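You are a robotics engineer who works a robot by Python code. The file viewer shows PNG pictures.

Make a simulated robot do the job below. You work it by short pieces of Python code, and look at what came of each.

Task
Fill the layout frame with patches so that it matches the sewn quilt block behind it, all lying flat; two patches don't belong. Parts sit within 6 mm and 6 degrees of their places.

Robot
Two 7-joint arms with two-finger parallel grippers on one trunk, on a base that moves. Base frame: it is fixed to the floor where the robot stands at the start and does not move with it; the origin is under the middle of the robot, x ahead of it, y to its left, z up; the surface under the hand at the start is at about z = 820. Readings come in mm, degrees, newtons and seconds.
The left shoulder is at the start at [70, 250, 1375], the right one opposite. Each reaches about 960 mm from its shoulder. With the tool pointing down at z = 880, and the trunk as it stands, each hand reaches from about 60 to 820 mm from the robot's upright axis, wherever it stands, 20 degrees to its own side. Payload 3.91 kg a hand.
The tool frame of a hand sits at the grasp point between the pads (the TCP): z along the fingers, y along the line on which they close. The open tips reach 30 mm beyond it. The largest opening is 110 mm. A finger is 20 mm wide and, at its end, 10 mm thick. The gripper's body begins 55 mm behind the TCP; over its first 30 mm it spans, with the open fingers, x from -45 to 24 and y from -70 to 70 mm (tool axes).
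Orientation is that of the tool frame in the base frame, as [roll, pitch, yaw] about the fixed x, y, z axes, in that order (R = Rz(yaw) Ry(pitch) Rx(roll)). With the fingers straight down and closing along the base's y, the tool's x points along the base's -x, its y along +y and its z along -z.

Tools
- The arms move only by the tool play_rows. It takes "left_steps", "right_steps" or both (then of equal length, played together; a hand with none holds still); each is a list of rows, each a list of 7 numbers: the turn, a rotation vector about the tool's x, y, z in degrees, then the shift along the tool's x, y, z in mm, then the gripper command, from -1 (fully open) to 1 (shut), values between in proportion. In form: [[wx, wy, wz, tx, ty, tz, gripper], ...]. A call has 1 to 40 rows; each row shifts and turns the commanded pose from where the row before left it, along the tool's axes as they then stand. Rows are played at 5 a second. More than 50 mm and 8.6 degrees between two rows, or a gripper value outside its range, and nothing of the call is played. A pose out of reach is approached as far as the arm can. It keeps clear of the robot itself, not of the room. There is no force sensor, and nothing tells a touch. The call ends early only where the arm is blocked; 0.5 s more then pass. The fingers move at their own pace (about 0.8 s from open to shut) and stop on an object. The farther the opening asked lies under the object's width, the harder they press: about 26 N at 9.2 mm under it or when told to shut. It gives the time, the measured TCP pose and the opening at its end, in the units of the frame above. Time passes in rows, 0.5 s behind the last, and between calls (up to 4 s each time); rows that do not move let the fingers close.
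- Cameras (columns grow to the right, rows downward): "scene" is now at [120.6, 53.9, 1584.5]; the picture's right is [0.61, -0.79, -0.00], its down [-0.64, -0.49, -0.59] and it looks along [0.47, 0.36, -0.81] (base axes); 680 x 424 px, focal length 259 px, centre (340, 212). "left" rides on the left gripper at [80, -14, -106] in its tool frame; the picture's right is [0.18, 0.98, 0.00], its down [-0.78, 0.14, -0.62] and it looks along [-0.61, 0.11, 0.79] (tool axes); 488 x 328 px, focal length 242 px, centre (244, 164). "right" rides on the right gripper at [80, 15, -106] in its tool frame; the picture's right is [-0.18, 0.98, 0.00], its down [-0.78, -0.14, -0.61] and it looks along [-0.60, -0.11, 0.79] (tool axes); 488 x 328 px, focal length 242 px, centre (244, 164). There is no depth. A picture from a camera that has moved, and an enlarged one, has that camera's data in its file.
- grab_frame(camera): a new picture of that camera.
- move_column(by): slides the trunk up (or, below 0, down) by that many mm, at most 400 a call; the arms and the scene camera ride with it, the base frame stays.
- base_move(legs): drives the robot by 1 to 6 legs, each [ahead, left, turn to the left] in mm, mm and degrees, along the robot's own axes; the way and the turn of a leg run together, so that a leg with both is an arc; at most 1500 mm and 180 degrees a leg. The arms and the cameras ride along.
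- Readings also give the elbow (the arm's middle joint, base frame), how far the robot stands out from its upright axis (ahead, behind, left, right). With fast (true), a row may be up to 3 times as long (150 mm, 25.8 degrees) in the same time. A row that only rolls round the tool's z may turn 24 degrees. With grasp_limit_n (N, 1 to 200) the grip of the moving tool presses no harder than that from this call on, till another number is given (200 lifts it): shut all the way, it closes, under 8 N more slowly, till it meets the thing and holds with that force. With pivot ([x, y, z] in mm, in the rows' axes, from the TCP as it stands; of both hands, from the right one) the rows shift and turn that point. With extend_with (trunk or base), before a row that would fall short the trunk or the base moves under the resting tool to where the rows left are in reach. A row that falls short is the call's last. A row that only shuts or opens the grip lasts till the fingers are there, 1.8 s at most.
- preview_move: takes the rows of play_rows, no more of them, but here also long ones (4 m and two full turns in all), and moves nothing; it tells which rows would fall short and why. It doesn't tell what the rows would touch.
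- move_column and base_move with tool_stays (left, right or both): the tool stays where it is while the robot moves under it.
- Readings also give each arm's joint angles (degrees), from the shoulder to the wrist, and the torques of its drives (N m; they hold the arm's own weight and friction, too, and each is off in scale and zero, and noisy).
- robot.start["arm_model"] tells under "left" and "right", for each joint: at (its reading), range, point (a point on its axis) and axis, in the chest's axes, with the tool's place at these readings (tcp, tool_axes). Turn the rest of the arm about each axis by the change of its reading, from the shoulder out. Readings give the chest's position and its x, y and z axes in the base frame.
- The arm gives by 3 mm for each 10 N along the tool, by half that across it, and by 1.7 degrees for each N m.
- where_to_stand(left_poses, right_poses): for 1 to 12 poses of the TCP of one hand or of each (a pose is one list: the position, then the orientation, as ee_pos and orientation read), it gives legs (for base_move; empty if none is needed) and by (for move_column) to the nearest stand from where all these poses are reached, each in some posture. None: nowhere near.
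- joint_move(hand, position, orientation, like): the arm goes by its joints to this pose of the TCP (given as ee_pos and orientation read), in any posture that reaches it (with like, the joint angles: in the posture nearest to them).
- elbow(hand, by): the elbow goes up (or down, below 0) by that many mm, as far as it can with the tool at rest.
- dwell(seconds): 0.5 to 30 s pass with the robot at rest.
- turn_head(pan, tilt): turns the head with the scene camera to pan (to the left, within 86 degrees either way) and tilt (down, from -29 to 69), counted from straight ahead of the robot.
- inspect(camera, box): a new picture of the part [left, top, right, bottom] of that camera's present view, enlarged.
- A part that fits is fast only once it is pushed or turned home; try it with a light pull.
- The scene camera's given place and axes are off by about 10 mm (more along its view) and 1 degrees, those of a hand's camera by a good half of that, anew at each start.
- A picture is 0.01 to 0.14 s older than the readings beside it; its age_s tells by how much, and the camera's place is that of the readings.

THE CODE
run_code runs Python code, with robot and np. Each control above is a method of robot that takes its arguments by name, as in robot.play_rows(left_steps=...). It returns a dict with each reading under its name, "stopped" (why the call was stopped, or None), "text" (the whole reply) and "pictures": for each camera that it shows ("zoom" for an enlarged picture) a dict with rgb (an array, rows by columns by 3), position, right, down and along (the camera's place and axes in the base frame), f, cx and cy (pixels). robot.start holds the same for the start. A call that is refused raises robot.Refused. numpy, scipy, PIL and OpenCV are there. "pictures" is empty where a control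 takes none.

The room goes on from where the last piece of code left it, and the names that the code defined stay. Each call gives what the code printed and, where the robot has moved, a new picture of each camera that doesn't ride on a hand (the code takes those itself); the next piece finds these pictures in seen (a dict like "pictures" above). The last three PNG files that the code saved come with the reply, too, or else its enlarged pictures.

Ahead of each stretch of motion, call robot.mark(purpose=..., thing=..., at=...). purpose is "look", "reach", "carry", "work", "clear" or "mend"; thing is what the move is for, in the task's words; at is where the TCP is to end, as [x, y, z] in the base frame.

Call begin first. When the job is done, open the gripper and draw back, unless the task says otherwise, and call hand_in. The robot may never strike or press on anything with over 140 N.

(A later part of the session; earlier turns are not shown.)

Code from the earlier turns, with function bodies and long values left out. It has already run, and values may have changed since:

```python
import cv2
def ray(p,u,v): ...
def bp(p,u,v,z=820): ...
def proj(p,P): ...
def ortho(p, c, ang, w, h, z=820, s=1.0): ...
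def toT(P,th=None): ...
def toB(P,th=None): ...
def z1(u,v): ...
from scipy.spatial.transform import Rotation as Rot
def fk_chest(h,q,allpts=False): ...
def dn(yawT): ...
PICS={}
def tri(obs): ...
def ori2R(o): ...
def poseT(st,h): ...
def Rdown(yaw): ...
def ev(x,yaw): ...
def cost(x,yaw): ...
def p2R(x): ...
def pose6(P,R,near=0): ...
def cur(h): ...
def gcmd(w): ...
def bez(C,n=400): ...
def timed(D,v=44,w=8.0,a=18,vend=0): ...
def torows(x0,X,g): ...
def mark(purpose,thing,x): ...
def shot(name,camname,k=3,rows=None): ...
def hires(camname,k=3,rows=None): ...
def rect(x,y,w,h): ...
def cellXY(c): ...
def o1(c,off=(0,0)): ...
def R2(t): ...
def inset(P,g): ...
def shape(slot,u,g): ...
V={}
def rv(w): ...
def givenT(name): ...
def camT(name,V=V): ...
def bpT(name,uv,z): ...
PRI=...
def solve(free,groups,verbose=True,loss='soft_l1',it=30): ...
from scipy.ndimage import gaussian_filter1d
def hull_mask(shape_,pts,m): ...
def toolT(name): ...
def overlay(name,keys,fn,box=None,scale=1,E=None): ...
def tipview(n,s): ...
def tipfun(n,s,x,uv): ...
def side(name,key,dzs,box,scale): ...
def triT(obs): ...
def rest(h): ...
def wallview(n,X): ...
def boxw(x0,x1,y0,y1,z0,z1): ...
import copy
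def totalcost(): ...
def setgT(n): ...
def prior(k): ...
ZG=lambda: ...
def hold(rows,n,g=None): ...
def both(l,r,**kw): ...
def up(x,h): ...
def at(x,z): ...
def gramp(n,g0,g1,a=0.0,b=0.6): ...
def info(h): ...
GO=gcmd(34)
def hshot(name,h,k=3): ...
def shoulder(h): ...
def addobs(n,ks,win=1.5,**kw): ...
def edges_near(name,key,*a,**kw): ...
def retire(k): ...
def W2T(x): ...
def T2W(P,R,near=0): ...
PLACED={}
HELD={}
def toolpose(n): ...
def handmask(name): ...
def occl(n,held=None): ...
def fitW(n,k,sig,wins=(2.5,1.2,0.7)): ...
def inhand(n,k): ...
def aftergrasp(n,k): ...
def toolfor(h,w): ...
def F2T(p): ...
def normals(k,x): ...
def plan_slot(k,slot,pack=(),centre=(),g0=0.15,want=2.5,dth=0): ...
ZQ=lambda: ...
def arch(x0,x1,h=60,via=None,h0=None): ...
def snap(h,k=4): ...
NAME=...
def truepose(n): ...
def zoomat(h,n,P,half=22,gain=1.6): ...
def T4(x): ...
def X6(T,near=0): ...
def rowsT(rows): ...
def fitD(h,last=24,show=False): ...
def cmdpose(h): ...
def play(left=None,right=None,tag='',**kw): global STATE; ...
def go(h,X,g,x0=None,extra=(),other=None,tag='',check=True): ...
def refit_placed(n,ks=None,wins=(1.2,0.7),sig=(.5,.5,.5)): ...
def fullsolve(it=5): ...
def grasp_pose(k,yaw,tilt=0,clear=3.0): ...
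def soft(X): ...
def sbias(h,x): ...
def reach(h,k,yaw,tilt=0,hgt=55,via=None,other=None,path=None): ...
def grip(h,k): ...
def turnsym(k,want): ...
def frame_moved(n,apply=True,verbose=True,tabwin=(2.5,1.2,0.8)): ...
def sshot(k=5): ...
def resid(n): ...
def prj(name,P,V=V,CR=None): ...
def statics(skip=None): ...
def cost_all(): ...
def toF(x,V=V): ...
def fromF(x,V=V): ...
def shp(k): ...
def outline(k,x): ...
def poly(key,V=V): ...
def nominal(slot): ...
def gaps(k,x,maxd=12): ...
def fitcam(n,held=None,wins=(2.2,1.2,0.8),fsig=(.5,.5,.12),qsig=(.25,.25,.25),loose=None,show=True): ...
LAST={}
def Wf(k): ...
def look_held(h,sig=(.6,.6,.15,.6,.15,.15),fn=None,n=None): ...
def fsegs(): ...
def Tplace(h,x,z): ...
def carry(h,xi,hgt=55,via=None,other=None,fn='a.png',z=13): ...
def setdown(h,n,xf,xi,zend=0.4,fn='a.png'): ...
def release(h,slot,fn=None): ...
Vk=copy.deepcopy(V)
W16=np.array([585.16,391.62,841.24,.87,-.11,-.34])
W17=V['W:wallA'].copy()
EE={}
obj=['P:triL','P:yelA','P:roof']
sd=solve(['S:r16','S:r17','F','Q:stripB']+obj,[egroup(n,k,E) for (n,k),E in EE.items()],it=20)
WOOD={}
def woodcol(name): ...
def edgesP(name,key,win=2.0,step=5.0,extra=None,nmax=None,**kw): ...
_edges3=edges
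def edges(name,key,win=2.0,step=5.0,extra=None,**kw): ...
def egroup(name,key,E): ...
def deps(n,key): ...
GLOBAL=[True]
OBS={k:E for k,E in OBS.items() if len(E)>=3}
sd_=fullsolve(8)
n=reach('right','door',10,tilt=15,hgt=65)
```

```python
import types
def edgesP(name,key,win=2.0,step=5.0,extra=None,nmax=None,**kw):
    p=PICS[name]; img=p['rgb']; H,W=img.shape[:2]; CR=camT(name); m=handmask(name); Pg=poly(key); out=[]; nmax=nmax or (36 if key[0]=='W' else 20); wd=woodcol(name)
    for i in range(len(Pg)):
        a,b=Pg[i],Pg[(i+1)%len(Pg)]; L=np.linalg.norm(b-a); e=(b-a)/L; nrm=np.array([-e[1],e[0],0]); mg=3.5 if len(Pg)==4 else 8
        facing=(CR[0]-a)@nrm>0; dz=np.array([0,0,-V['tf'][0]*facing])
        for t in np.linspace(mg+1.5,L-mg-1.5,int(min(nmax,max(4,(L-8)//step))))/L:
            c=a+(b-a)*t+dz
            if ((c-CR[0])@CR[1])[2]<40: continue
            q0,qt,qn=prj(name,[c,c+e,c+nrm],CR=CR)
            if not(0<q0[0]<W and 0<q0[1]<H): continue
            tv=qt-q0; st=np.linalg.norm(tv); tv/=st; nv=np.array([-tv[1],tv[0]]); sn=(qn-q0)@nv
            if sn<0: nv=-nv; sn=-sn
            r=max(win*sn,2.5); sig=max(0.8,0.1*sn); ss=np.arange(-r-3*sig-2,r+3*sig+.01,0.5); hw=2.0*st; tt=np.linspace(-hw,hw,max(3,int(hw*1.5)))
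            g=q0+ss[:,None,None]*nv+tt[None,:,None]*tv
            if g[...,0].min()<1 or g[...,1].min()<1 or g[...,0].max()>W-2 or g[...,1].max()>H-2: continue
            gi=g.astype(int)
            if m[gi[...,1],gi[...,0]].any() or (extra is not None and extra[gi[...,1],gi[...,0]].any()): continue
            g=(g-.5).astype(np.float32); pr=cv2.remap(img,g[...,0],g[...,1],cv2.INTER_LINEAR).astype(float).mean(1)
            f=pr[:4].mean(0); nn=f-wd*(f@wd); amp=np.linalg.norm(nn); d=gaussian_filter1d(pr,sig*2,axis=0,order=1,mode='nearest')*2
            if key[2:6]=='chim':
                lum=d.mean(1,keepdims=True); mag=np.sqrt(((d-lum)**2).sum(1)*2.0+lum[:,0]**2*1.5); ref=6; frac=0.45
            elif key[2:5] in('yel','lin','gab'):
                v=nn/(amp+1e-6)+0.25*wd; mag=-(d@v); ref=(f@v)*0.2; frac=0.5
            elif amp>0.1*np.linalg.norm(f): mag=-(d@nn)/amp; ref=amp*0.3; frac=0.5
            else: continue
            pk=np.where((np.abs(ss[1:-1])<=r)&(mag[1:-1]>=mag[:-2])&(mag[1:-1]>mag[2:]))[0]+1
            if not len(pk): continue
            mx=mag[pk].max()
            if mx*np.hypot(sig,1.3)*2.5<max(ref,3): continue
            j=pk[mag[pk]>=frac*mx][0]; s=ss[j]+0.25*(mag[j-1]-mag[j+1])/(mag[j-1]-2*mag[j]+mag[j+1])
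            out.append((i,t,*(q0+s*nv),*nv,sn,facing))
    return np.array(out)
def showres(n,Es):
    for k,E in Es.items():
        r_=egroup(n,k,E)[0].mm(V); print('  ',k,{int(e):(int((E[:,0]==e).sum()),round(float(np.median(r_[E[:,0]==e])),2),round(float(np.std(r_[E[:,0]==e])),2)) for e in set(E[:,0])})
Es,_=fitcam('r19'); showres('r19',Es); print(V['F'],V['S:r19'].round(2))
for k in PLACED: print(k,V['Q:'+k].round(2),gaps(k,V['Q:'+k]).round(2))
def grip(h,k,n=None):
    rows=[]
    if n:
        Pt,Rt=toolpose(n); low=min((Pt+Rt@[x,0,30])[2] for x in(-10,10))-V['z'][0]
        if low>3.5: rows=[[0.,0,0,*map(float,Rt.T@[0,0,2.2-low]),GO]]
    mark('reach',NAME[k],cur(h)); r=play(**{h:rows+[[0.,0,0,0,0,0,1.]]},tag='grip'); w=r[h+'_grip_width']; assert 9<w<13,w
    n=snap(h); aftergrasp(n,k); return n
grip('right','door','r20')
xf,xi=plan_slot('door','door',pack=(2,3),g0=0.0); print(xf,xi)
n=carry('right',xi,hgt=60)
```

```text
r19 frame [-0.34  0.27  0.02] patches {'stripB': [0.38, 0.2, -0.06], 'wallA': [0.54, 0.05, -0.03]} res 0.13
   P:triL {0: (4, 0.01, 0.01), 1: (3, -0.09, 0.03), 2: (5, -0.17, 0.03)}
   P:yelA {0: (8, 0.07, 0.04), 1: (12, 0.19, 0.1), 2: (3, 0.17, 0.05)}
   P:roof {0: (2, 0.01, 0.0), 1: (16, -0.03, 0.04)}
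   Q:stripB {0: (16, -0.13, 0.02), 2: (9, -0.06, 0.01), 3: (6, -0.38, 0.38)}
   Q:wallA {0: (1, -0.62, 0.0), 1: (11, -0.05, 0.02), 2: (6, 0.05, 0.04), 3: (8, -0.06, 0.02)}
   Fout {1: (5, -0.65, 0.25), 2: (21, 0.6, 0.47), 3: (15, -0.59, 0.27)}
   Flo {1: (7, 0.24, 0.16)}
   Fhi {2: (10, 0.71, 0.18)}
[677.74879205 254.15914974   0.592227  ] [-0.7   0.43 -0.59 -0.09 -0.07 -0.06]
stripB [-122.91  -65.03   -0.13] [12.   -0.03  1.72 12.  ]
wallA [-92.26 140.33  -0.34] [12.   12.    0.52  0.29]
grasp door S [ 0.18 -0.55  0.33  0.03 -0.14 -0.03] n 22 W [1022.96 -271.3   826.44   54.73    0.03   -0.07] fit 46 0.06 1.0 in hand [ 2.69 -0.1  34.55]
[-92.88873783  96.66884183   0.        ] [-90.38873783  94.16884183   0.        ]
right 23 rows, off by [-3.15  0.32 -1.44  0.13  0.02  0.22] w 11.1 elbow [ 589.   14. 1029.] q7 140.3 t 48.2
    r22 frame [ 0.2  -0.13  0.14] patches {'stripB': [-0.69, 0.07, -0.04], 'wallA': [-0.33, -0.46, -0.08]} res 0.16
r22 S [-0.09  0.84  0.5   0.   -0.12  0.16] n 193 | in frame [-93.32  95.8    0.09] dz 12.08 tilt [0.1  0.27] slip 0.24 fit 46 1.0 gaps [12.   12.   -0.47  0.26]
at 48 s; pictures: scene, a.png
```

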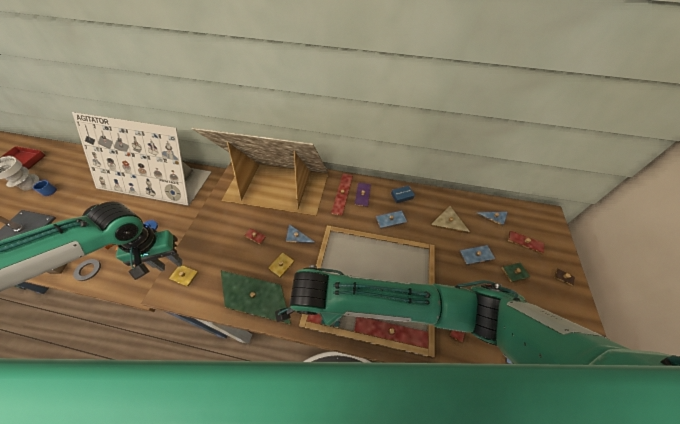

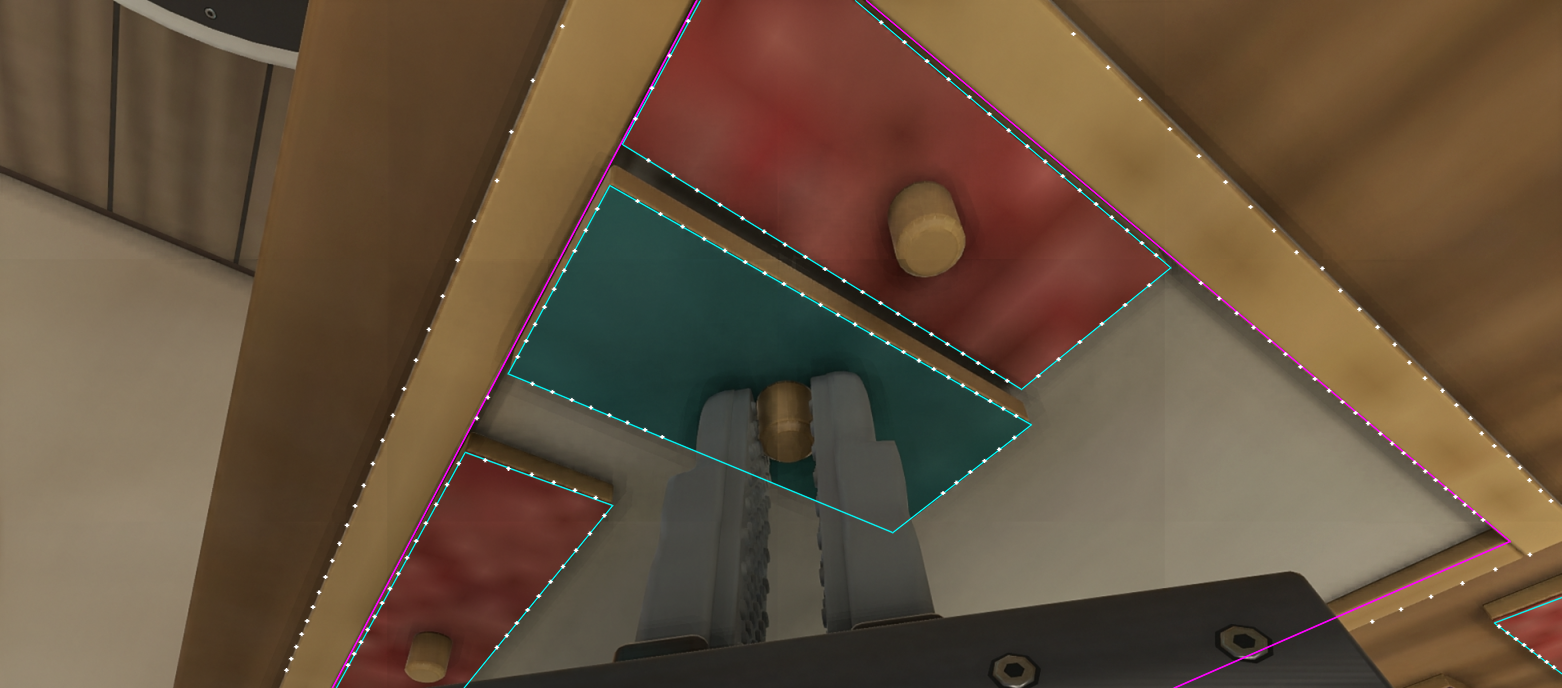

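```python
Vk=copy.deepcopy(V); HK=HELD.pop('right')
n='r19'; ex=occl(n); Es={k:edges(n,k,1.2,extra=ex,step=4.5) for k in statics()}; Es={k:E for k,E in Es.items() if len(E)>=3}
showres(n,Es)
f,d=egroup(n,'Fhi',Es['Fhi']); print(d,f(V).round(2),Es['Fhi'][:,6].round(1))
V['F'][0]+=.5; print(f(V).round(2),f.mm(V).round(2)); V['F'][0]-=.5
PRI['F']=(V['F'].copy(),(.5,.5,.12))
for k in PLACED: PRI['Q:'+k]=(V['Q:'+k].copy(),(.25,.25,.25))
sd=solve(['S:'+n,'F','Q:stripB','Q:wallA'],[egroup(n,k,E) for k,E in Es.items()],it=20); showres(n,Es)
for k in sd: print(k,(V[k]-Vk[k]).round(2),sd[k].round(2))
V.clear(); V.update(Vk); HELD['right']=HK
```

```text
P:triL {0: (3, 0.01, 0.01), 1: (3, -0.09, 0.03), 2: (5, -0.16, 0.04)}
   P:yelA {0: (8, 0.07, 0.04), 1: (12, 0.2, 0.1), 2: (3, 0.16, 0.05)}
   P:roof {0: (2, 0.01, 0.0), 1: (16, -0.03, 0.04)}
   Q:stripB {0: (16, -0.48, 0.1), 2: (9, 0.35, 0.05), 3: (6, -0.72, 0.37)}
   Q:wallA {0: (1, -1.08, 0.0), 1: (11, 0.82, 0.05), 2: (6, 0.52, 0.02), 3: (8, -0.91, 0.01)}
   Fout {1: (5, -0.39, 0.27), 2: (21, 0.6, 0.52), 3: (15, -0.95, 0.25)}
   Flo {1: (7, 0.6, 0.21)}
   Fhi {2: (10, 0.72, 0.04)}
['S:r19', 'F', 'Fw'] [2.27 1.94 1.96 2.05 2.15 1.68 1.57 2.31 2.03 2.26] [6.2 6.3 6.4 6.5 6.6 6.7 6.8 6.9 7.  7.1]
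[0.91 0.57 0.59 0.67 0.76 0.29 0.16 0.9  0.61 0.84] [0.27 0.22 0.22 0.23 0.24 0.17 0.16 0.26 0.22 0.25]
n 167 median|r| 0.33 iters 5
   P:triL {0: (3, -0.0, 0.01), 1: (3, -0.09, 0.03), 2: (5, -0.16, 0.04)}
   P:yelA {0: (8, 0.07, 0.04), 1: (12, 0.2, 0.1), 2: (3, 0.15, 0.05)}
   P:roof {0: (2, 0.03, 0.0), 1: (16, -0.03, 0.04)}
   Q:stripB {0: (16, -0.14, 0.02), 2: (9, -0.06, 0.01), 3: (6, -0.25, 0.39)}
   Q:wallA {0: (1, -0.61, 0.0), 1: (11, -0.02, 0.02), 2: (6, 0.02, 0.04), 3: (8, -0.09, 0.02)}
   Fout {1: (5, -0.61, 0.27), 2: (21, 0.6, 0.49), 3: (15, -0.56, 0.26)}
   Flo {1: (7, 0.3, 0.19)}
   Fhi {2: (10, 0.7, 0.05)}
S:r19 [-0.02 -0.07  0.04  0.01  0.01  0.01] [0.17 0.22 0.22 0.03 0.05 0.03]
F [-0.09  0.24 -0.08] [0.2  0.16 0.04]
Q:stripB [ 0.47  0.03 -0.03] [0.12 0.16 0.06]
Q:wallA [0.37 0.38 0.01] [0.11 0.1  0.08]
at 48 s; pictures: none, as the robot has not moved
```

```python
def egroup(name,key,E):
    i=E[:,0].astype(int); t=E[:,1:2]; uv=E[:,2:4]; nv=E[:,4:6]; sn=E[:,6]
    s=np.sqrt(0.6**2+({'Fout':.7,'Fin':.7,'Flo':.2}.get(key,.12)*sn)**2)*(1.5 if PICS[name]['cam']=='scene' else 1)
    sb={'Fin':0.5,'Fout':0.6,'Flo':0.2,'Fhi':0.08}.get(key,0.12 if key[2:5] in('yel','lin','gab','chi') else 0.06)+0.15/np.median(sn)
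    fz=np.c_[0*t,0*t,-E[:,7:8]] if E.shape[1]>7 else 0
    def raw(V):
        Pg=poly(key,V); c=Pg[i]*(1-t)+np.roll(Pg,-1,0)[i]*t+fz*V['tf'][0]
        return ((prj(name,c,V)-uv)*nv).sum(1)/s
    r0=raw(V); A=np.zeros((len(i),len(i)))
    for e in set(i):
        m=np.where(i==e)[0]; y=r0[m]; x=t[m,0]; sl=0
        if len(m)>=5:
            a,b=np.triu_indices(len(m),2); sl=np.median((y[b]-y[a])/(x[b]-x[a]))
        y=y-sl*x; good=np.abs(y-np.median(y))<1.5
        if len(m)<2: continue
        infl=1 if good.mean()>0.85 else 3
        m=m[good]
        if not len(m): continue
        u_=infl*sb*sn[m]/s[m]; q=u_@u_; A[np.ix_(m,m)]=(np.eye(len(m))-(1-1/np.sqrt(1+q))*np.outer(u_,u_)/q)/(1 if infl==1 else 2)
    f=lambda V:A@raw(V); f.raw=raw; f.mm=lambda V:raw(V)*s/sn
    return f,deps(name,key)
# one joint fit of the map, with the frame pictures so far
GLOBAL[0]=True
for (n,k) in list(OBS):
    if k[0]=='P':
        E=edges(n,k,1.2)
        if len(E)>=4: OBS[n,k]=E
for k in('Q:stripB','Flo','Fout'): OBS['r13',k]=edges('r13',k,1.6,step=4)
HK=HELD.pop('right')
for k,E in Es.items(): OBS['r19',k]=E
HELD['right']=HK; ex=occl('r22','door')
for k in statics('door'):
    E=edges('r22',k,1.5,extra=ex,step=4.5)
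    if len(E)>=3: OBS['r22',k]=E
PRI.pop('F')
for k in PLACED: PRI['Q:'+k]=(V['Q:'+k].copy(),[3,3,3])
sd_=fullsolve(10); GLOBAL[0]=False; print(V['tf'])
for n in('r13','r16','r19','r22'): resid(n)
for k in PLACED: print(k,V['Q:'+k].round(2),gaps(k,V['Q:'+k]).round(2))
n=look_held('right',n='r22',sig=(.6,.6,.4,.6,.2,.2)); print(HELD['right'][1])
```

```text
n 8226 median|r| 0.12 iters 2
M:left [-4.99  6.54  1.62 -0.24 -0.09  0.5 ] [0.22 0.25 0.52 0.08 0.06 0.06]
M:right [-0.99  2.72 -6.06  0.21 -0.32  0.53] [0.14 0.18 0.47 0.04 0.04 0.04]
ug [31.96  0.28] [0.02 0.02]
z [826.4  830.13] [0.46 0.48]
F [678.12 253.98   0.69] [0.25 0.19 0.03]
Fd [289.24 321.42  15.6 ] [0.43 0.42 0.21]
Fw [288.98 321.11   5.97] [0.2  0.22 0.13]
mat [4.03] [0.05]
[0.24826326]
r13 [-0.03 -1.16 -0.1  -0.06 -0.06  0.08] Q:stripB{0: (10, -0.16), 1: (7, 0.03), 2: (13, -0.12)} Flo{0: (5, 0.21), 1: (34, -0.02)} Fout{0: (5, -0.24), 1: (25, -0.04), 2: (18, -0.09)}
r16 [-0.4   0.42  0.03  0.07 -0.06 -0.01] P:triL{0: (11, 0.03), 1: (4, -0.12), 2: (5, -0.07)} P:yelA{0: (7, 0.07), 1: (11, 0.12), 2: (3, 0.09), 3: (3, 0.08)} P:roof{0: (3, 0.12), 1: (14, 0.04)} Q:stripB{0: (9, -0.04), 2: (7, -0.05), 3: (5, 0.48)} Fout{1: (6, -0.2), 2: (21, -0.73), 3: (16, -0.2)} Flo{1: (9, 0.13)} Fhi{2: (10, 0.12), 3: (4, -0.09)}
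r19 [-0.93 -0.32  0.01 -0.    0.03 -0.05] P:triL{0: (3, 0.06), 1: (3, -0.18), 2: (5, -0.1)} P:yelA{0: (8, 0.03), 1: (12, 0.09), 2: (3, 0.11)} P:roof{0: (2, 0.14), 1: (16, 0.01)} Q:stripB{0: (16, -0.11), 2: (9, -0.06), 3: (6, -0.04)} Q:wallA{0: (1, -0.72), 1: (11, -0.06), 2: (6, -0.01), 3: (8, -0.11)} Fout{1: (5, -0.44), 2: (21, 0.16), 3: (15, -0.19)} Flo{1: (7, 0.19)} Fhi{2: (10, 0.05)}
r22 [ 0.2   0.92  0.48  0.05 -0.12  0.11] P:stripA{2: (8, 0.17)} P:purple{0: (5, 0.09), 2: (1, -1.12), 3: (19, 0.15)} Q:stripB{0: (10, 0.04), 2: (14, -0.02), 3: (6, -0.4)} Q:wallA{0: (6, -0.02), 1: (20, 0.0), 2: (4, -0.0), 3: (16, 0.04)} Fout{0: (6, 1.22), 2: (26, -0.53), 3: (25, 0.45)} Fhi{2: (2, 0.17), 3: (23, 0.01)}
stripB [-123.81  -65.1    -0.21] [12.   -0.21  0.63 12.  ]
wallA [-92.75 140.04  -0.42] [12.   12.   -0.06  0.45]
    r22 frame [-0.26 -0.22  0.05] patches {} res 0.07
r22 S [-0.19  0.48  0.69  0.12 -0.12  0.15] n 196 | in frame [-93.27  95.8    0.1 ] dz 11.82 tilt [0.28 0.26] slip 0.19 fit 46 1.0 gaps [12.   12.   -0.47  0.38]
[ 2.81157048 -0.20121942 34.96118212]
at 48 s; pictures: none, as the robot has not moved
```

```python
xf,xi=plan_slot('door','door',pack=(2,3),g0=0.0); print(xf,xi)
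n=setdown('right',n,xf,xi)
fitD('right',show=True);
```

```text
[-92.83756933  96.26471914   0.        ] [-90.33756933  93.76471914   0.        ]
right 6 rows, off by [ 2.58 -1.24  0.1  -0.61 -0.3  -0.14] w 11.1 elbow [ 584.   16. 1031.] q7 140.3 t 49.7
    r23 frame [ 0.19  0.12 -0.01] patches {} res 0.17
r23 S [-0.34 -0.1  -0.12  0.06 -0.03  0.18] n 165 | in frame [-90.34  94.92  -0.37] dz 0.35 tilt [-0.06 -0.37] slip 0.08 fit 46 1.0 gaps [12.   12.    2.34  1.69]
   asked [  0.28   0.65 -11.47  -0.1   -0.3   -0.24] read [  3.08   0.25 -10.7   -0.57  -0.46  -0.53] seen [  2.84  -0.39 -11.54  -0.54  -0.5   -0.45] target [-92.84  96.26   0.  ]
right D [-1.21 -0.41  0.91  0.19  0.08 -0.01]
   long [ 637. -291.  879.] [ 0.47 -0.84 -1.42  0.18  0.27  0.21]
   grasp [ 693. -252.  861.] [ 0.09  0.97  0.53  0.2   0.13 -0.09]
   long [554. 188. 878.] [ 0.41 -0.16  0.72  0.21 -0.04 -0.03]
   set [553. 187. 865.] [ 0.39  1.33  1.23  0.22 -0.09 -0.14]
   reach [748.  -4. 859.] [ 0.8  -2.37 -0.46 -0.12  0.02 -0.32]
   hover [584. 392. 873.] [ 0.6   0.   -1.   -0.14 -0.2   0.14]
   set [581. 393. 864.] [-0.62 -0.48  0.31 -0.4   0.02 -0.19]
   reach [1018. -273.  862.] [-0.23 -0.13  0.7   0.15  0.04  0.1 ]
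   grip [1016. -272.  860.] [-2.05  0.7   0.11  0.13  0.14  0.1 ]
   hover [579. 352. 876.] [-2.9   0.3  -1.03  0.03  0.25  0.09]
   set [582. 352. 865.] [-0.13 -0.07 -0.26 -0.04 -0.13 -0.35]
at 50 s; pictures: scene, a.png
```

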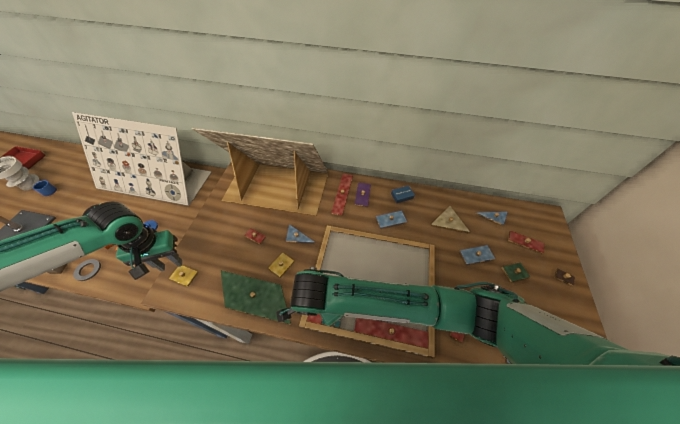

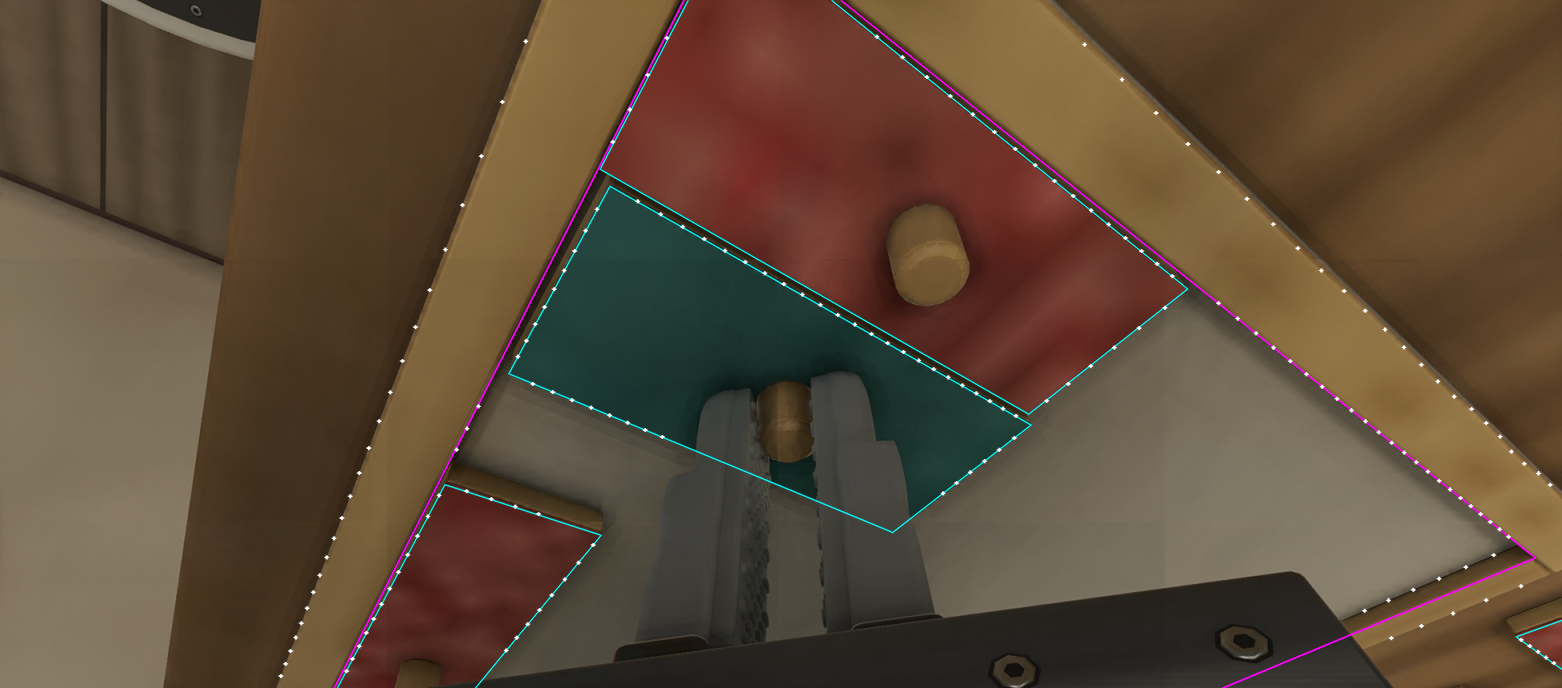

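```python
def nudge(h,n,xf,zend=0.5,fn='a.png'):
    k=HELD[h][0]; x0=truepose(n); x1=Tplace(h,xf,zend); X=np.array([x0+(x1-x0)*.6,x1]); mark('carry',NAME[k],x1)
    r0=cur(h); go(h,X,1,x0=x0,tag='set'); n2=look_held(h,sig=(.8,.8,.25,1,.4,.4),fn=fn)
    print('   asked',(X[-1]-x0).round(2),'read',(cur(h)-r0).round(2),'seen',(truepose(n2)-x0).round(2),'target',xf.round(2)); return n2
xf,xi=plan_slot('door','door',pack=(2,3),g0=-0.1,dth=-0.1); print(xf)
n=nudge('right',n,xf,0.8)
```

```text
[-92.89630472  96.47556899  -0.1       ]
right 2 rows, off by [ 1.77 -0.39  0.39  0.08 -0.04  0.28] w 11.1 elbow [ 584.   20. 1029.] q7 139.9 t 50.5
    r24 frame [ 0.8  -0.21 -0.12] patches {'wallA': [-0.09, 0.34, 0.41]} res 0.13
r24 S [-0.94  0.74 -0.47 -0.02 -0.32 -0.05] n 152 | in frame [-92.64  96.73  -0.02] dz 1.14 tilt [-0.07 -0.02] slip 0.05 fit 46 1.0 gaps [12.   12.    0.19  0.26]
   asked [-2.37  1.46  0.48  0.3   0.12  0.32] read [-0.63  1.27  0.7   0.55  0.17  0.53] seen [-1.13  1.74  0.81  0.3   0.05  0.28] target [-92.9   96.48  -0.1 ]
at 50 s; pictures: scene, a.png
```

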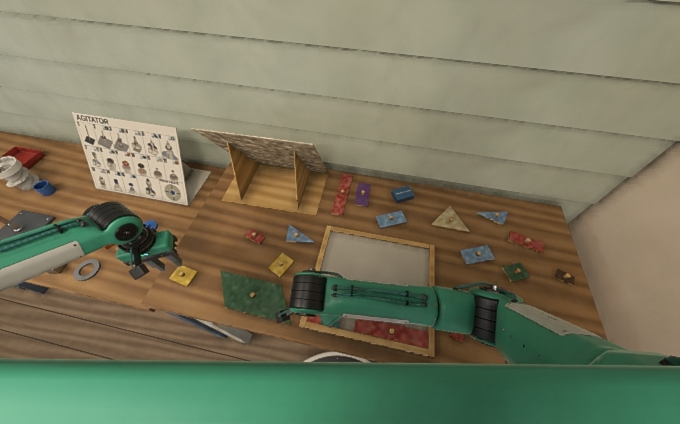

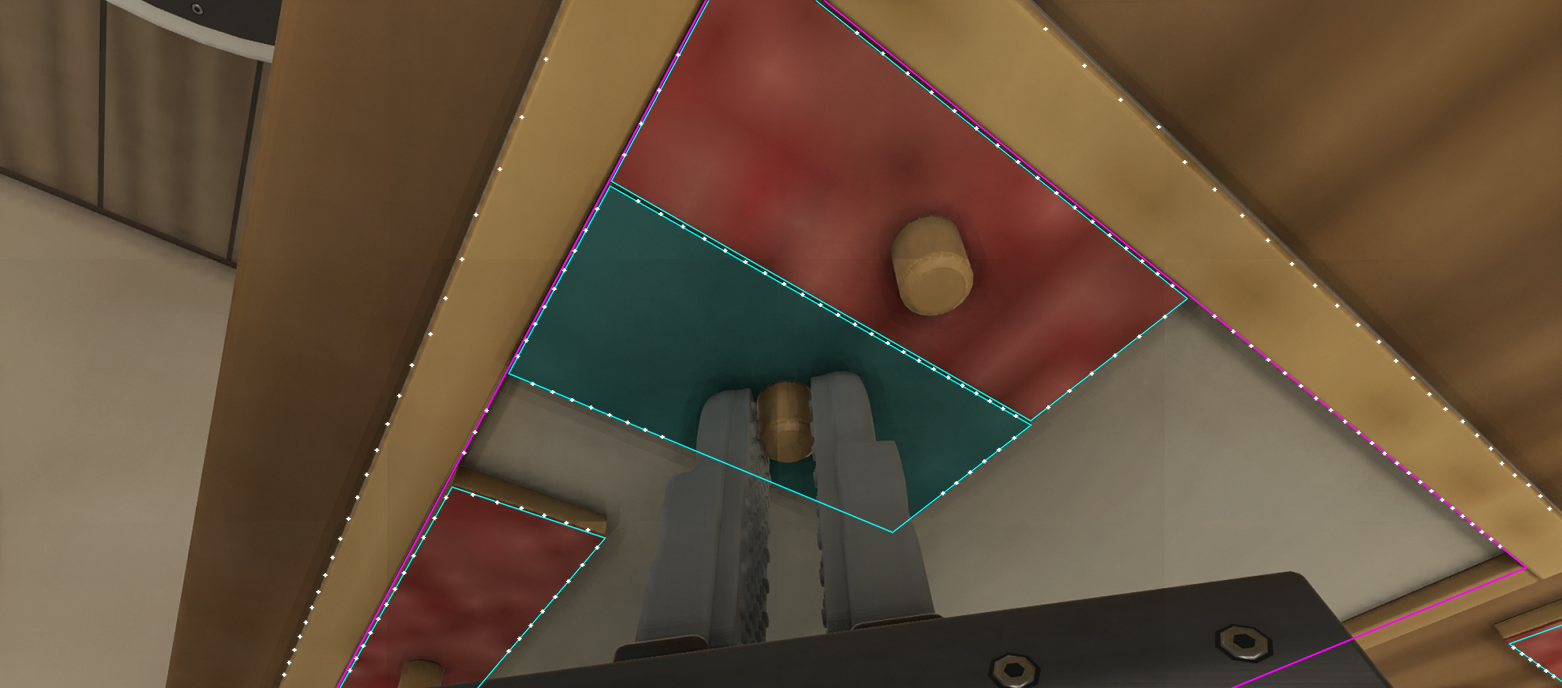

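```python
SPRI=np.array([.9,.9,.7,.15,.15,.15]); F0=np.array([678.12,253.98,.69]); V['F']=F0.copy()
def fitcam(n,held=None,wins=(2.4,1.2,0.8),fsig=(.15,.15,.04),qsig=(.25,.25,.25),loose=None,show=True):
    PRI['F']=(F0,fsig); V['F']=F0.copy(); old={k:V['Q:'+k].copy() for k in PLACED}
    for k in PLACED: PRI['Q:'+k]=(old[k],(1,1,1) if k==loose else qsig)
    for j,w in enumerate(wins):
        ex=occl(n,held); Es={k:edges(n,k,w,extra=ex,step=4.5) for k in statics(held)}; Es={k:E for k,E in Es.items() if len(E)>=3}
        if not Es: return {},None
        fr=['S:'+n]+(['F'] if j>0 else [])+[k for k in Es if k[0]=='Q' and (j>0 or k[2:]==loose) and len(Es[k])>=8]
        sd=solve(fr,[egroup(n,k,E) for k,E in Es.items()],verbose=False,it=8)
    mv={k:(V['Q:'+k]-old[k]).round(2).tolist() for k in PLACED if np.abs(V['Q:'+k]-old[k]).max()>0.2}
    rr_=np.concatenate([egroup(n,k,E)[0].mm(V) for k,E in Es.items() if k!='Fout']+[[0]])
    if show and (mv or np.abs(V['F']-F0).max()>0.2 or np.median(np.abs(rr_))>0.12): print('   ',n,'frame',(V['F']-F0).round(2),'patches',mv,'res',np.median(np.abs(rr_)).round(2))
    LAST['Es']=Es
    return Es,sd['S:'+n]
look_held('right',n='r24')
n=release('right','door','b.png')
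def inframe(n):
    x=truepose(n); f=toF([x[0],x[1],x[3]]); return np.array([f[0],f[1],x[2],f[2],x[4],x[5]])
for m in('r22','r23','r24',n): print(m,inframe(m).round(2),pose6(*poseT(PICS[m]['state'],'right'),-40).round(2),pose6(*toolT(m),-40).round(2) ,PICS[m]['state']['right_joint angles'],PICS[m]['state']['right_joint torques'])
print(cmdpose('right').round(2))
```

```text
r24 S [-2.47  0.64 -0.78  0.06 -0.59  0.07] n 166 | in frame [-92.59  96.82   0.01] dz 1.05 tilt [ 0.01 -0.29] slip 0.0 fit 46 1.0 gaps [12.   12.    0.24  0.29]
    r25 frame [-0.03 -0.04  0.01] patches {} res 0.13
released door r25 S [-0.07 -0.08 -0.68  0.03  0.06 -0.  ] Q [-92.62  96.8   -0.04] off nominal [-0.7  0.9 -0. ] gaps [12.   12.    0.2   0.25]
r22 [-97.88 100.04 876.77 -44.48 -10.19 -10.74] [578.78 351.94 876.1  -43.91 -10.34 -10.59] [578.78 351.94 876.1  -43.91 -10.34 -10.59] [29.7, 12.2, -83.2, 107.0, 21.6, -108.8, 140.3] [12.28, -6.12, 10.57, 7.45, 0.21, -0.41, 0.27]
r23 [-95.05  99.62 865.23 -45.02 -10.7  -11.19] [581.86 352.19 865.4  -44.49 -10.79 -11.13] [581.86 352.19 865.4  -44.49 -10.79 -11.13] [29.3, 12.0, -83.5, 105.1, 20.5, -107.7, 140.3] [11.81, -6.57, 10.56, 7.29, 0.37, -0.42, 0.17]
r24 [-97.09 101.54 865.94 -44.62 -10.55 -11.19] [581.23 353.46 866.1  -43.94 -10.62 -10.6 ] [581.23 353.46 866.1  -43.94 -10.62 -10.6 ] [29.2, 11.8, -83.4, 105.1, 20.9, -107.9, 139.9] [12.06, -8.11, 10.45, 7.71, 0.37, -0.12, 0.24]
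r25 [-97.44 103.08 866.3  -44.54 -10.64 -10.63] [579.57 355.86 867.1  -43.84 -10.67 -10.69] [579.57 355.86 867.1  -43.84 -10.67 -10.69] [29.2, 11.6, -83.4, 105.0, 20.9, -107.9, 139.9] [12.14, -6.25, 10.77, 7.88, 0.19, -0.43, 0.15]
[579.8  353.7  866.14 -43.84 -10.58 -10.73]
at 51 s; pictures: scene, b.png
```

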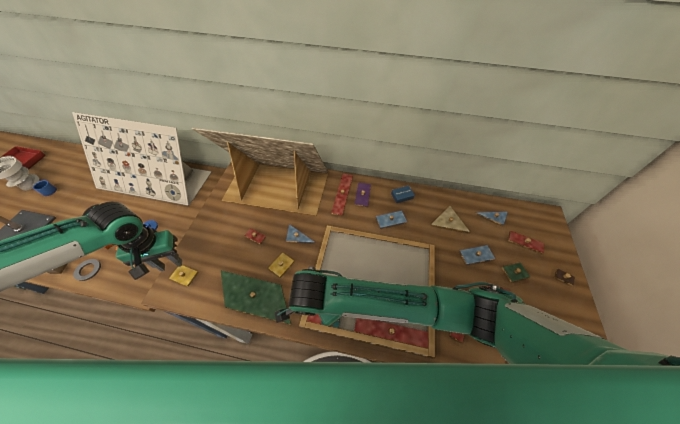

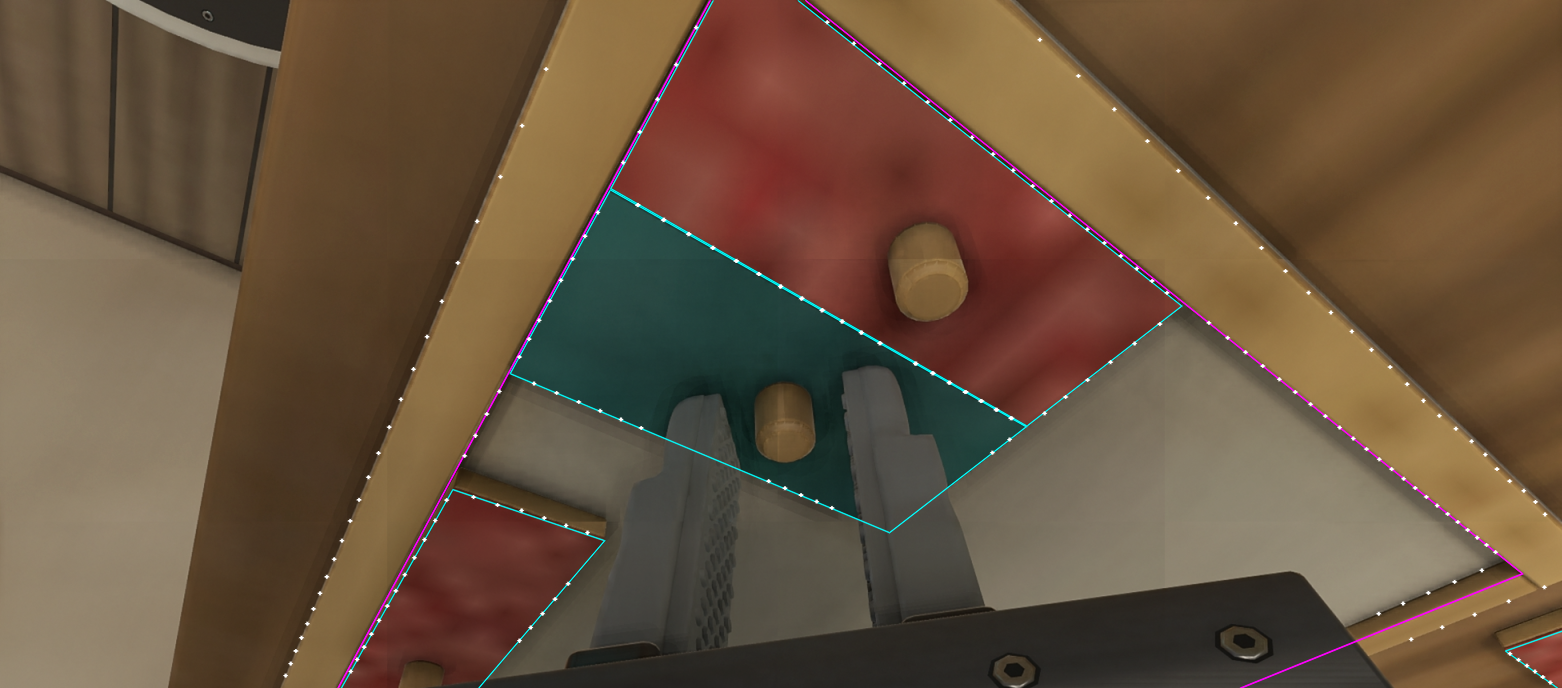

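```python
def startpose(h,n,beta=0.5):
    t=truepose(n); c=cmdpose(h); c[:3]+=sbias(h,c); e=t-c; print('   lag at hover',e.round(2))
    return t-e*np.array([beta,beta,0,beta,beta,beta])
def setpath(h,n,way,fn='a.png',beta=0.5,sig=(.8,.8,.25,1,.4,.4)):
    """way: rows of (x,y,theta in the frame's axes, height over the mat[, tilt x, tilt y])"""
    k=HELD[h][0]; X=[]
    for w in way:
        x=fromF(w[:3]); tl=w[4:6] if len(w)>4 else (0,0); X.append(toolfor(h,[x[0],x[1],ZQ()+w[3],x[2],*tl]))
    X=np.array(X); x0=startpose(h,n,beta); t0=truepose(n); mark('carry',NAME[k],X[-1])
    go(h,X,1,x0=x0,tag='set'); n2=look_held(h,sig=sig,fn=fn); print('   aimed at',np.round(way[-1],2)); return n2
def way_corner(k,xf,xi,zend=0.8):
    dz=V['W:'+k][2]-ZQ(); f=lambda a,z:(*(xi+(xf-xi)*a),z)
    return [f(0,max(dz-2,9.5)),f(0,7),f(0.05,4),f(.4,2.2),f(.85,1.5),f(1,zend)]
def way_drawer(k,xf,xi,side,zend=0.8):
    """down at xi, over to the guide (side = y of the guide), then along it to xf"""
    dz=V['W:'+k][2]-ZQ(); L=xf[0]-xi[0]; s=np.sign(L)
    w=[(*xi,max(dz-3,8)),(*xi,4),(xi[0]+s*1,(xi[1]+side*2)/3,xf[2],2.2),(xi[0]+s*4,side,xf[2],1.8)]
    x1=xi[0]+s*4; nseg=max(3,int(np.ceil(abs(xf[0]-x1)/11)))
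    for a in np.linspace(0,1,nseg+1)[1:]:
        b=(1-np.cos(np.pi*(0.12+0.88*a)))/2; b0=(1-np.cos(np.pi*0.12))/2; b=(b-b0)/(1-b0)
        w.append((x1+(xf[0]-x1)*b,side+(xf[1]-side)*(a==1),xf[2],1.8 if a<1 else zend))
    return w
def arch(x0,x1,h=60,via=None):
    zt=max(x0[2],x1[2]-10)+h
    C=[x0,at(x0,zt),at(x0,zt)]+([at(via,zt)] if via is not None else [])+[at(x1,zt),at(x1,zt),x1]
    return timed(bez(C),a=14)
turnsym('wallB',105); print(V['P:wallB'])
n=reach('right','wallB',-30); grip('right','wallB',n)
xf,xi=plan_slot('wallB','wallR',pack=(2,3),g0=-0.5); print(xf,gaps('wallB',xf))
xi=xf+[48,-3.2,0]
n=carry('right',xi)
```

```text
[ 921.9698004  -214.155749   -104.48042246]
right 21 rows, off by [ 0.79  0.65  0.41 -0.1  -0.14 -0.04] w 34.3 elbow [ 591. -266. 1214.] q7 41.8 t 56.5
r26 S [-0.58 -0.91  1.    0.06  0.03  0.1 ] knob in tool [ 0.29 -0.12 28.42] tip clearance 4.41 edges 37 True
grasp wallB S [-0.35 -1.08 -0.58  0.03  0.03  0.12] n 56 W [ 922.53 -213.34  826.48 -104.46   -0.05    0.  ] fit 43 0.04 1.0 in hand [ 0.41  0.05 32.17]
[-93.33756933  53.88272092   0.        ] [12.          3.59197822 -0.5        -0.5       ]
right 20 rows, off by [-0.78  1.47 -0.55 -0.27  0.15 -0.1 ] w 11.3 elbow [ 659.  -62. 1102.] q7 21.7 t 62.2
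    r28 frame [0.01 0.06 0.02] patches {'wallA': [-0.25, 0.1, 0.12]} res 0.03
r28 S [-0.02 -0.18 -0.   -0.18  0.05  0.08] n 121 | in frame [-46.07  51.41  -0.19] dz 12.2 tilt [-0.03 -0.  ] slip 0.05 fit 43 1.0 gaps [12.   12.   12.    1.89]
at 62 s; pictures: scene, a.png
```

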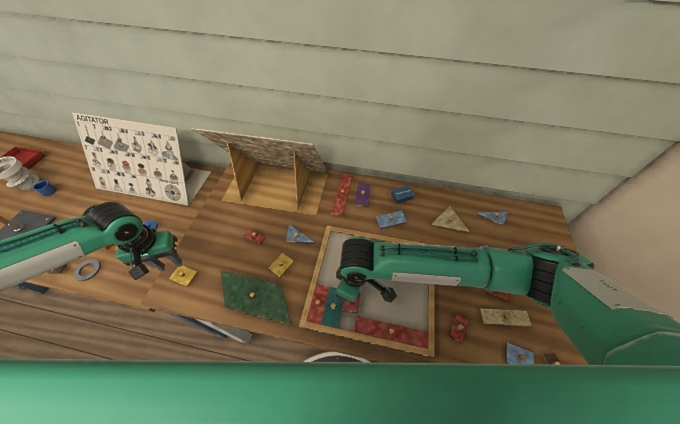

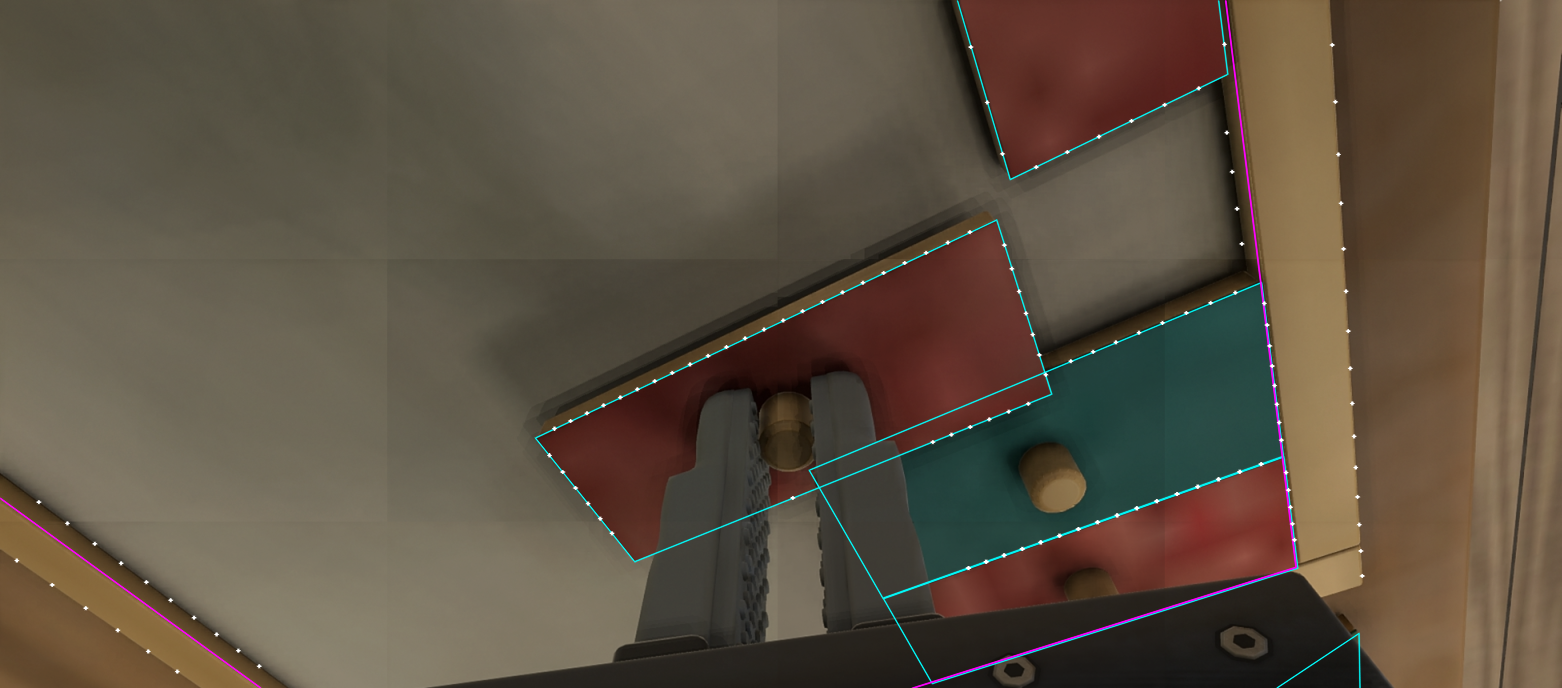

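```python
xf,_=plan_slot('wallB','wallR',pack=(2,3),g0=-0.4); xf[0]-=0.4; xi=xf+[48,-3.2,0]
w=way_drawer('wallB',xf,xi,xf[1]); print(np.round(w,1))
n=setpath('right',n,w)
```

```text
[[-45.6  50.6   0.    9.2]
 [-45.6  50.6   0.    4. ]
 [-46.6  52.7   0.    2.2]
 [-49.6  53.8   0.    1.8]
 [-59.9  53.8   0.    1.8]
 [-75.1  53.8   0.    1.8]
 [-88.4  53.8   0.    1.8]
 [-93.6  53.8   0.    0.8]]
   lag at hover [-0.71  0.83 -0.67 -0.19 -0.04 -0.04]
right 8 rows, off by [ 0.67 -1.65  0.67  0.13  0.03 -0.12] w 11.3 elbow [ 642.  -57. 1090.] q7 26.3 t 64.1
r29 S [ 1.89  0.2   0.13 -0.01 -0.13  0.09] n 66 | in frame [-90.79  52.43   0.27] dz 1.79 tilt [ 0.3  -0.09] slip 0.28 fit 43 1.0 gaps [12.    1.92  1.96  0.87]
   aimed at [-93.64  53.79   0.     0.8 ]
at 64 s; pictures: scene, a.png
```

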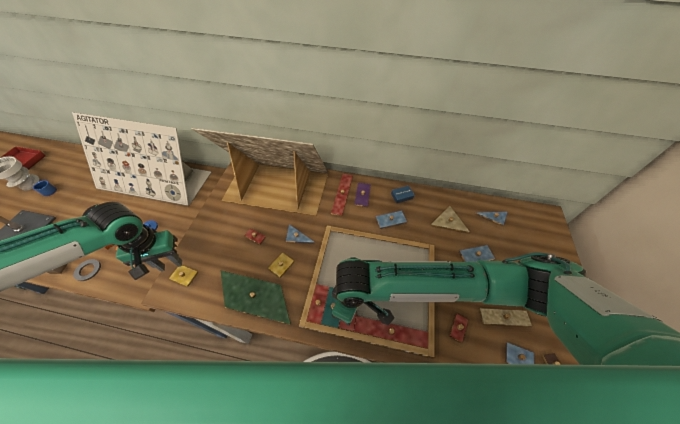

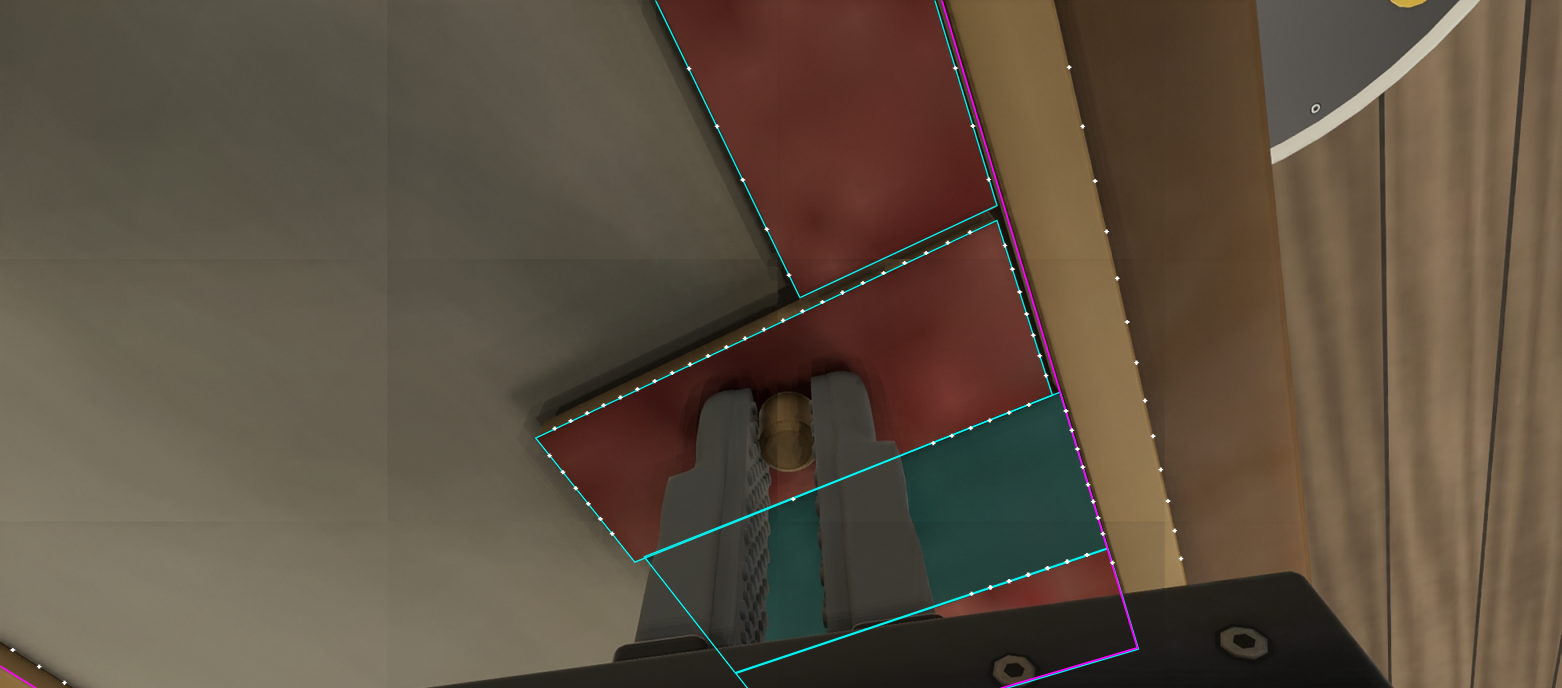

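```python
A=[]
for m in PICS:
    if m[0]=='r' and 'gC' in PICS[m] and int(m[1:])>=5:
        d=PICS[m]['gC'][0]-PICS[m]['gT'][0]; dr=Rot.from_matrix(PICS[m]['gC'][1]@PICS[m]['gT'][1].T).as_rotvec(degrees=True); A.append([*V['S:'+m],*d,*dr]); print(m,V['S:'+m].round(2),d.round(2),dr.round(2))
A=np.array(A); print(A.std(0).round(2),[np.corrcoef(A[:,i],A[:,6+i])[0,1].round(2) for i in range(6)])
n=nudge('right',n,np.array([-93.6,53.6,0.]),0.9)
```

```text
r5 [ 0.27 -0.45 -0.11 -0.04 -0.03 -0.1 ] [ 0.08  0.21 -0.02] [-0.1  -0.15  0.08]
r6 [-0.35 -0.34  0.37 -0.01  0.07 -0.03] [ 0.    0.18 -0.59] [-0.11 -0.01 -0.13]
r11 [-0.5   0.01 -0.14 -0.01  0.07 -0.05] [ 1.19  0.22 -0.54] [ 0.04 -0.05 -0.02]
r12 [0. 0. 0. 0. 0. 0.] [-0.52  1.13  1.27] [ 0.04 -0.2  -0.09]
r13 [-0.03 -1.16 -0.1  -0.06 -0.06  0.08] [ 0.99  0.34 -1.49] [ 0.06 -0.1   0.01]
r14 [-0.04  0.53 -0.21  0.04  0.01  0.05] [ 0.12  1.67 -1.39] [ 0.2  -0.03  0.  ]
r15 [ 0.09  0.66 -0.37  0.02  0.06  0.05] [ 0.25  1.72 -1.29] [0.19 0.02 0.01]
r16 [-0.4   0.42  0.03  0.07 -0.06 -0.01] [ 0.51  0.68 -0.87] [ 0.07 -0.13 -0.04]
r17 [ 0.75  0.15  0.07 -0.   -0.09  0.01] [1.22 0.7  0.41] [-0.04 -0.14  0.04]
r19 [-0.93 -0.32  0.01 -0.    0.03 -0.05] [-1.05  0.75  1.31] [-0.21  0.01 -0.09]
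r20 [0. 0. 0. 0. 0. 0.] [0.84 0.68 0.82] [ 0.06 -0.18  0.08]
r21 [0. 0. 0. 0. 0. 0.] [2.29 1.25 0.24] [ 0.01 -0.15 -0.01]
r22 [-0.19  0.48  0.69  0.12 -0.12  0.15] [0.52 0.39 1.3 ] [ 0.02 -0.13 -0.  ]
r23 [-0.34 -0.1  -0.12  0.06 -0.03  0.18] [0.62 0.7  0.54] [-0.12  0.04  0.12]
r24 [-2.47  0.64 -0.78  0.06 -0.59  0.07] [ 0.5   1.23 -0.18] [-0.12 -0.19  0.05]
r25 [-0.07 -0.08 -0.68  0.03  0.06 -0.  ] [ 0.58 -0.1  -0.9 ] [-0.06  0.1   0.08]
r26 [-0.58 -0.91  1.    0.06  0.03  0.1 ] [-1.18  0.22  0.37] [ 0.02 -0.09  0.05]
r27 [-0.35 -1.08 -0.58  0.03  0.03  0.12] [-0.91 -0.43 -0.37] [-0.01 -0.17  0.1 ]
r28 [-0.02 -0.18 -0.   -0.18  0.05  0.08] [-0.14  0.62 -0.73] [-0.08  0.11  0.02]
r29 [ 1.89  0.2   0.13 -0.01 -0.13  0.09] [ 0.28  1.92 -0.45] [0.1  0.01 0.01]
[0.77 0.51 0.4  0.06 0.14 0.07 0.81 0.61 0.87 0.1  0.1  0.06] [np.float64(0.16), np.float64(0.66), np.float64(0.4), np.float64(0.15), np.float64(0.39), np.float64(0.42)]
right 2 rows, off by [-0.19  0.21  2.   -0.23 -0.21 -0.34] w 11.3 elbow [ 644.  -55. 1086.] q7 27.1 t 64.9
r30 S [ 0.46 -0.16 -1.38  0.08 -0.   -0.08] n 52 | in frame [-93.03  53.62  -0.02] dz 1.61 tilt [-0.15 -0.29] slip 0.3 fit 43 1.0 gaps [12.    3.35 -0.2  -0.18]
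   asked [-2.78  1.31 -0.9  -0.27 -0.3   0.09] read [-0.96  1.75  1.3  -0.4  -0.52 -0.38] seen [-2.4   1.46 -0.17 -0.57 -0.43 -0.26] target [-93.6  53.6   0. ]
at 65 s; pictures: scene, a.png
```

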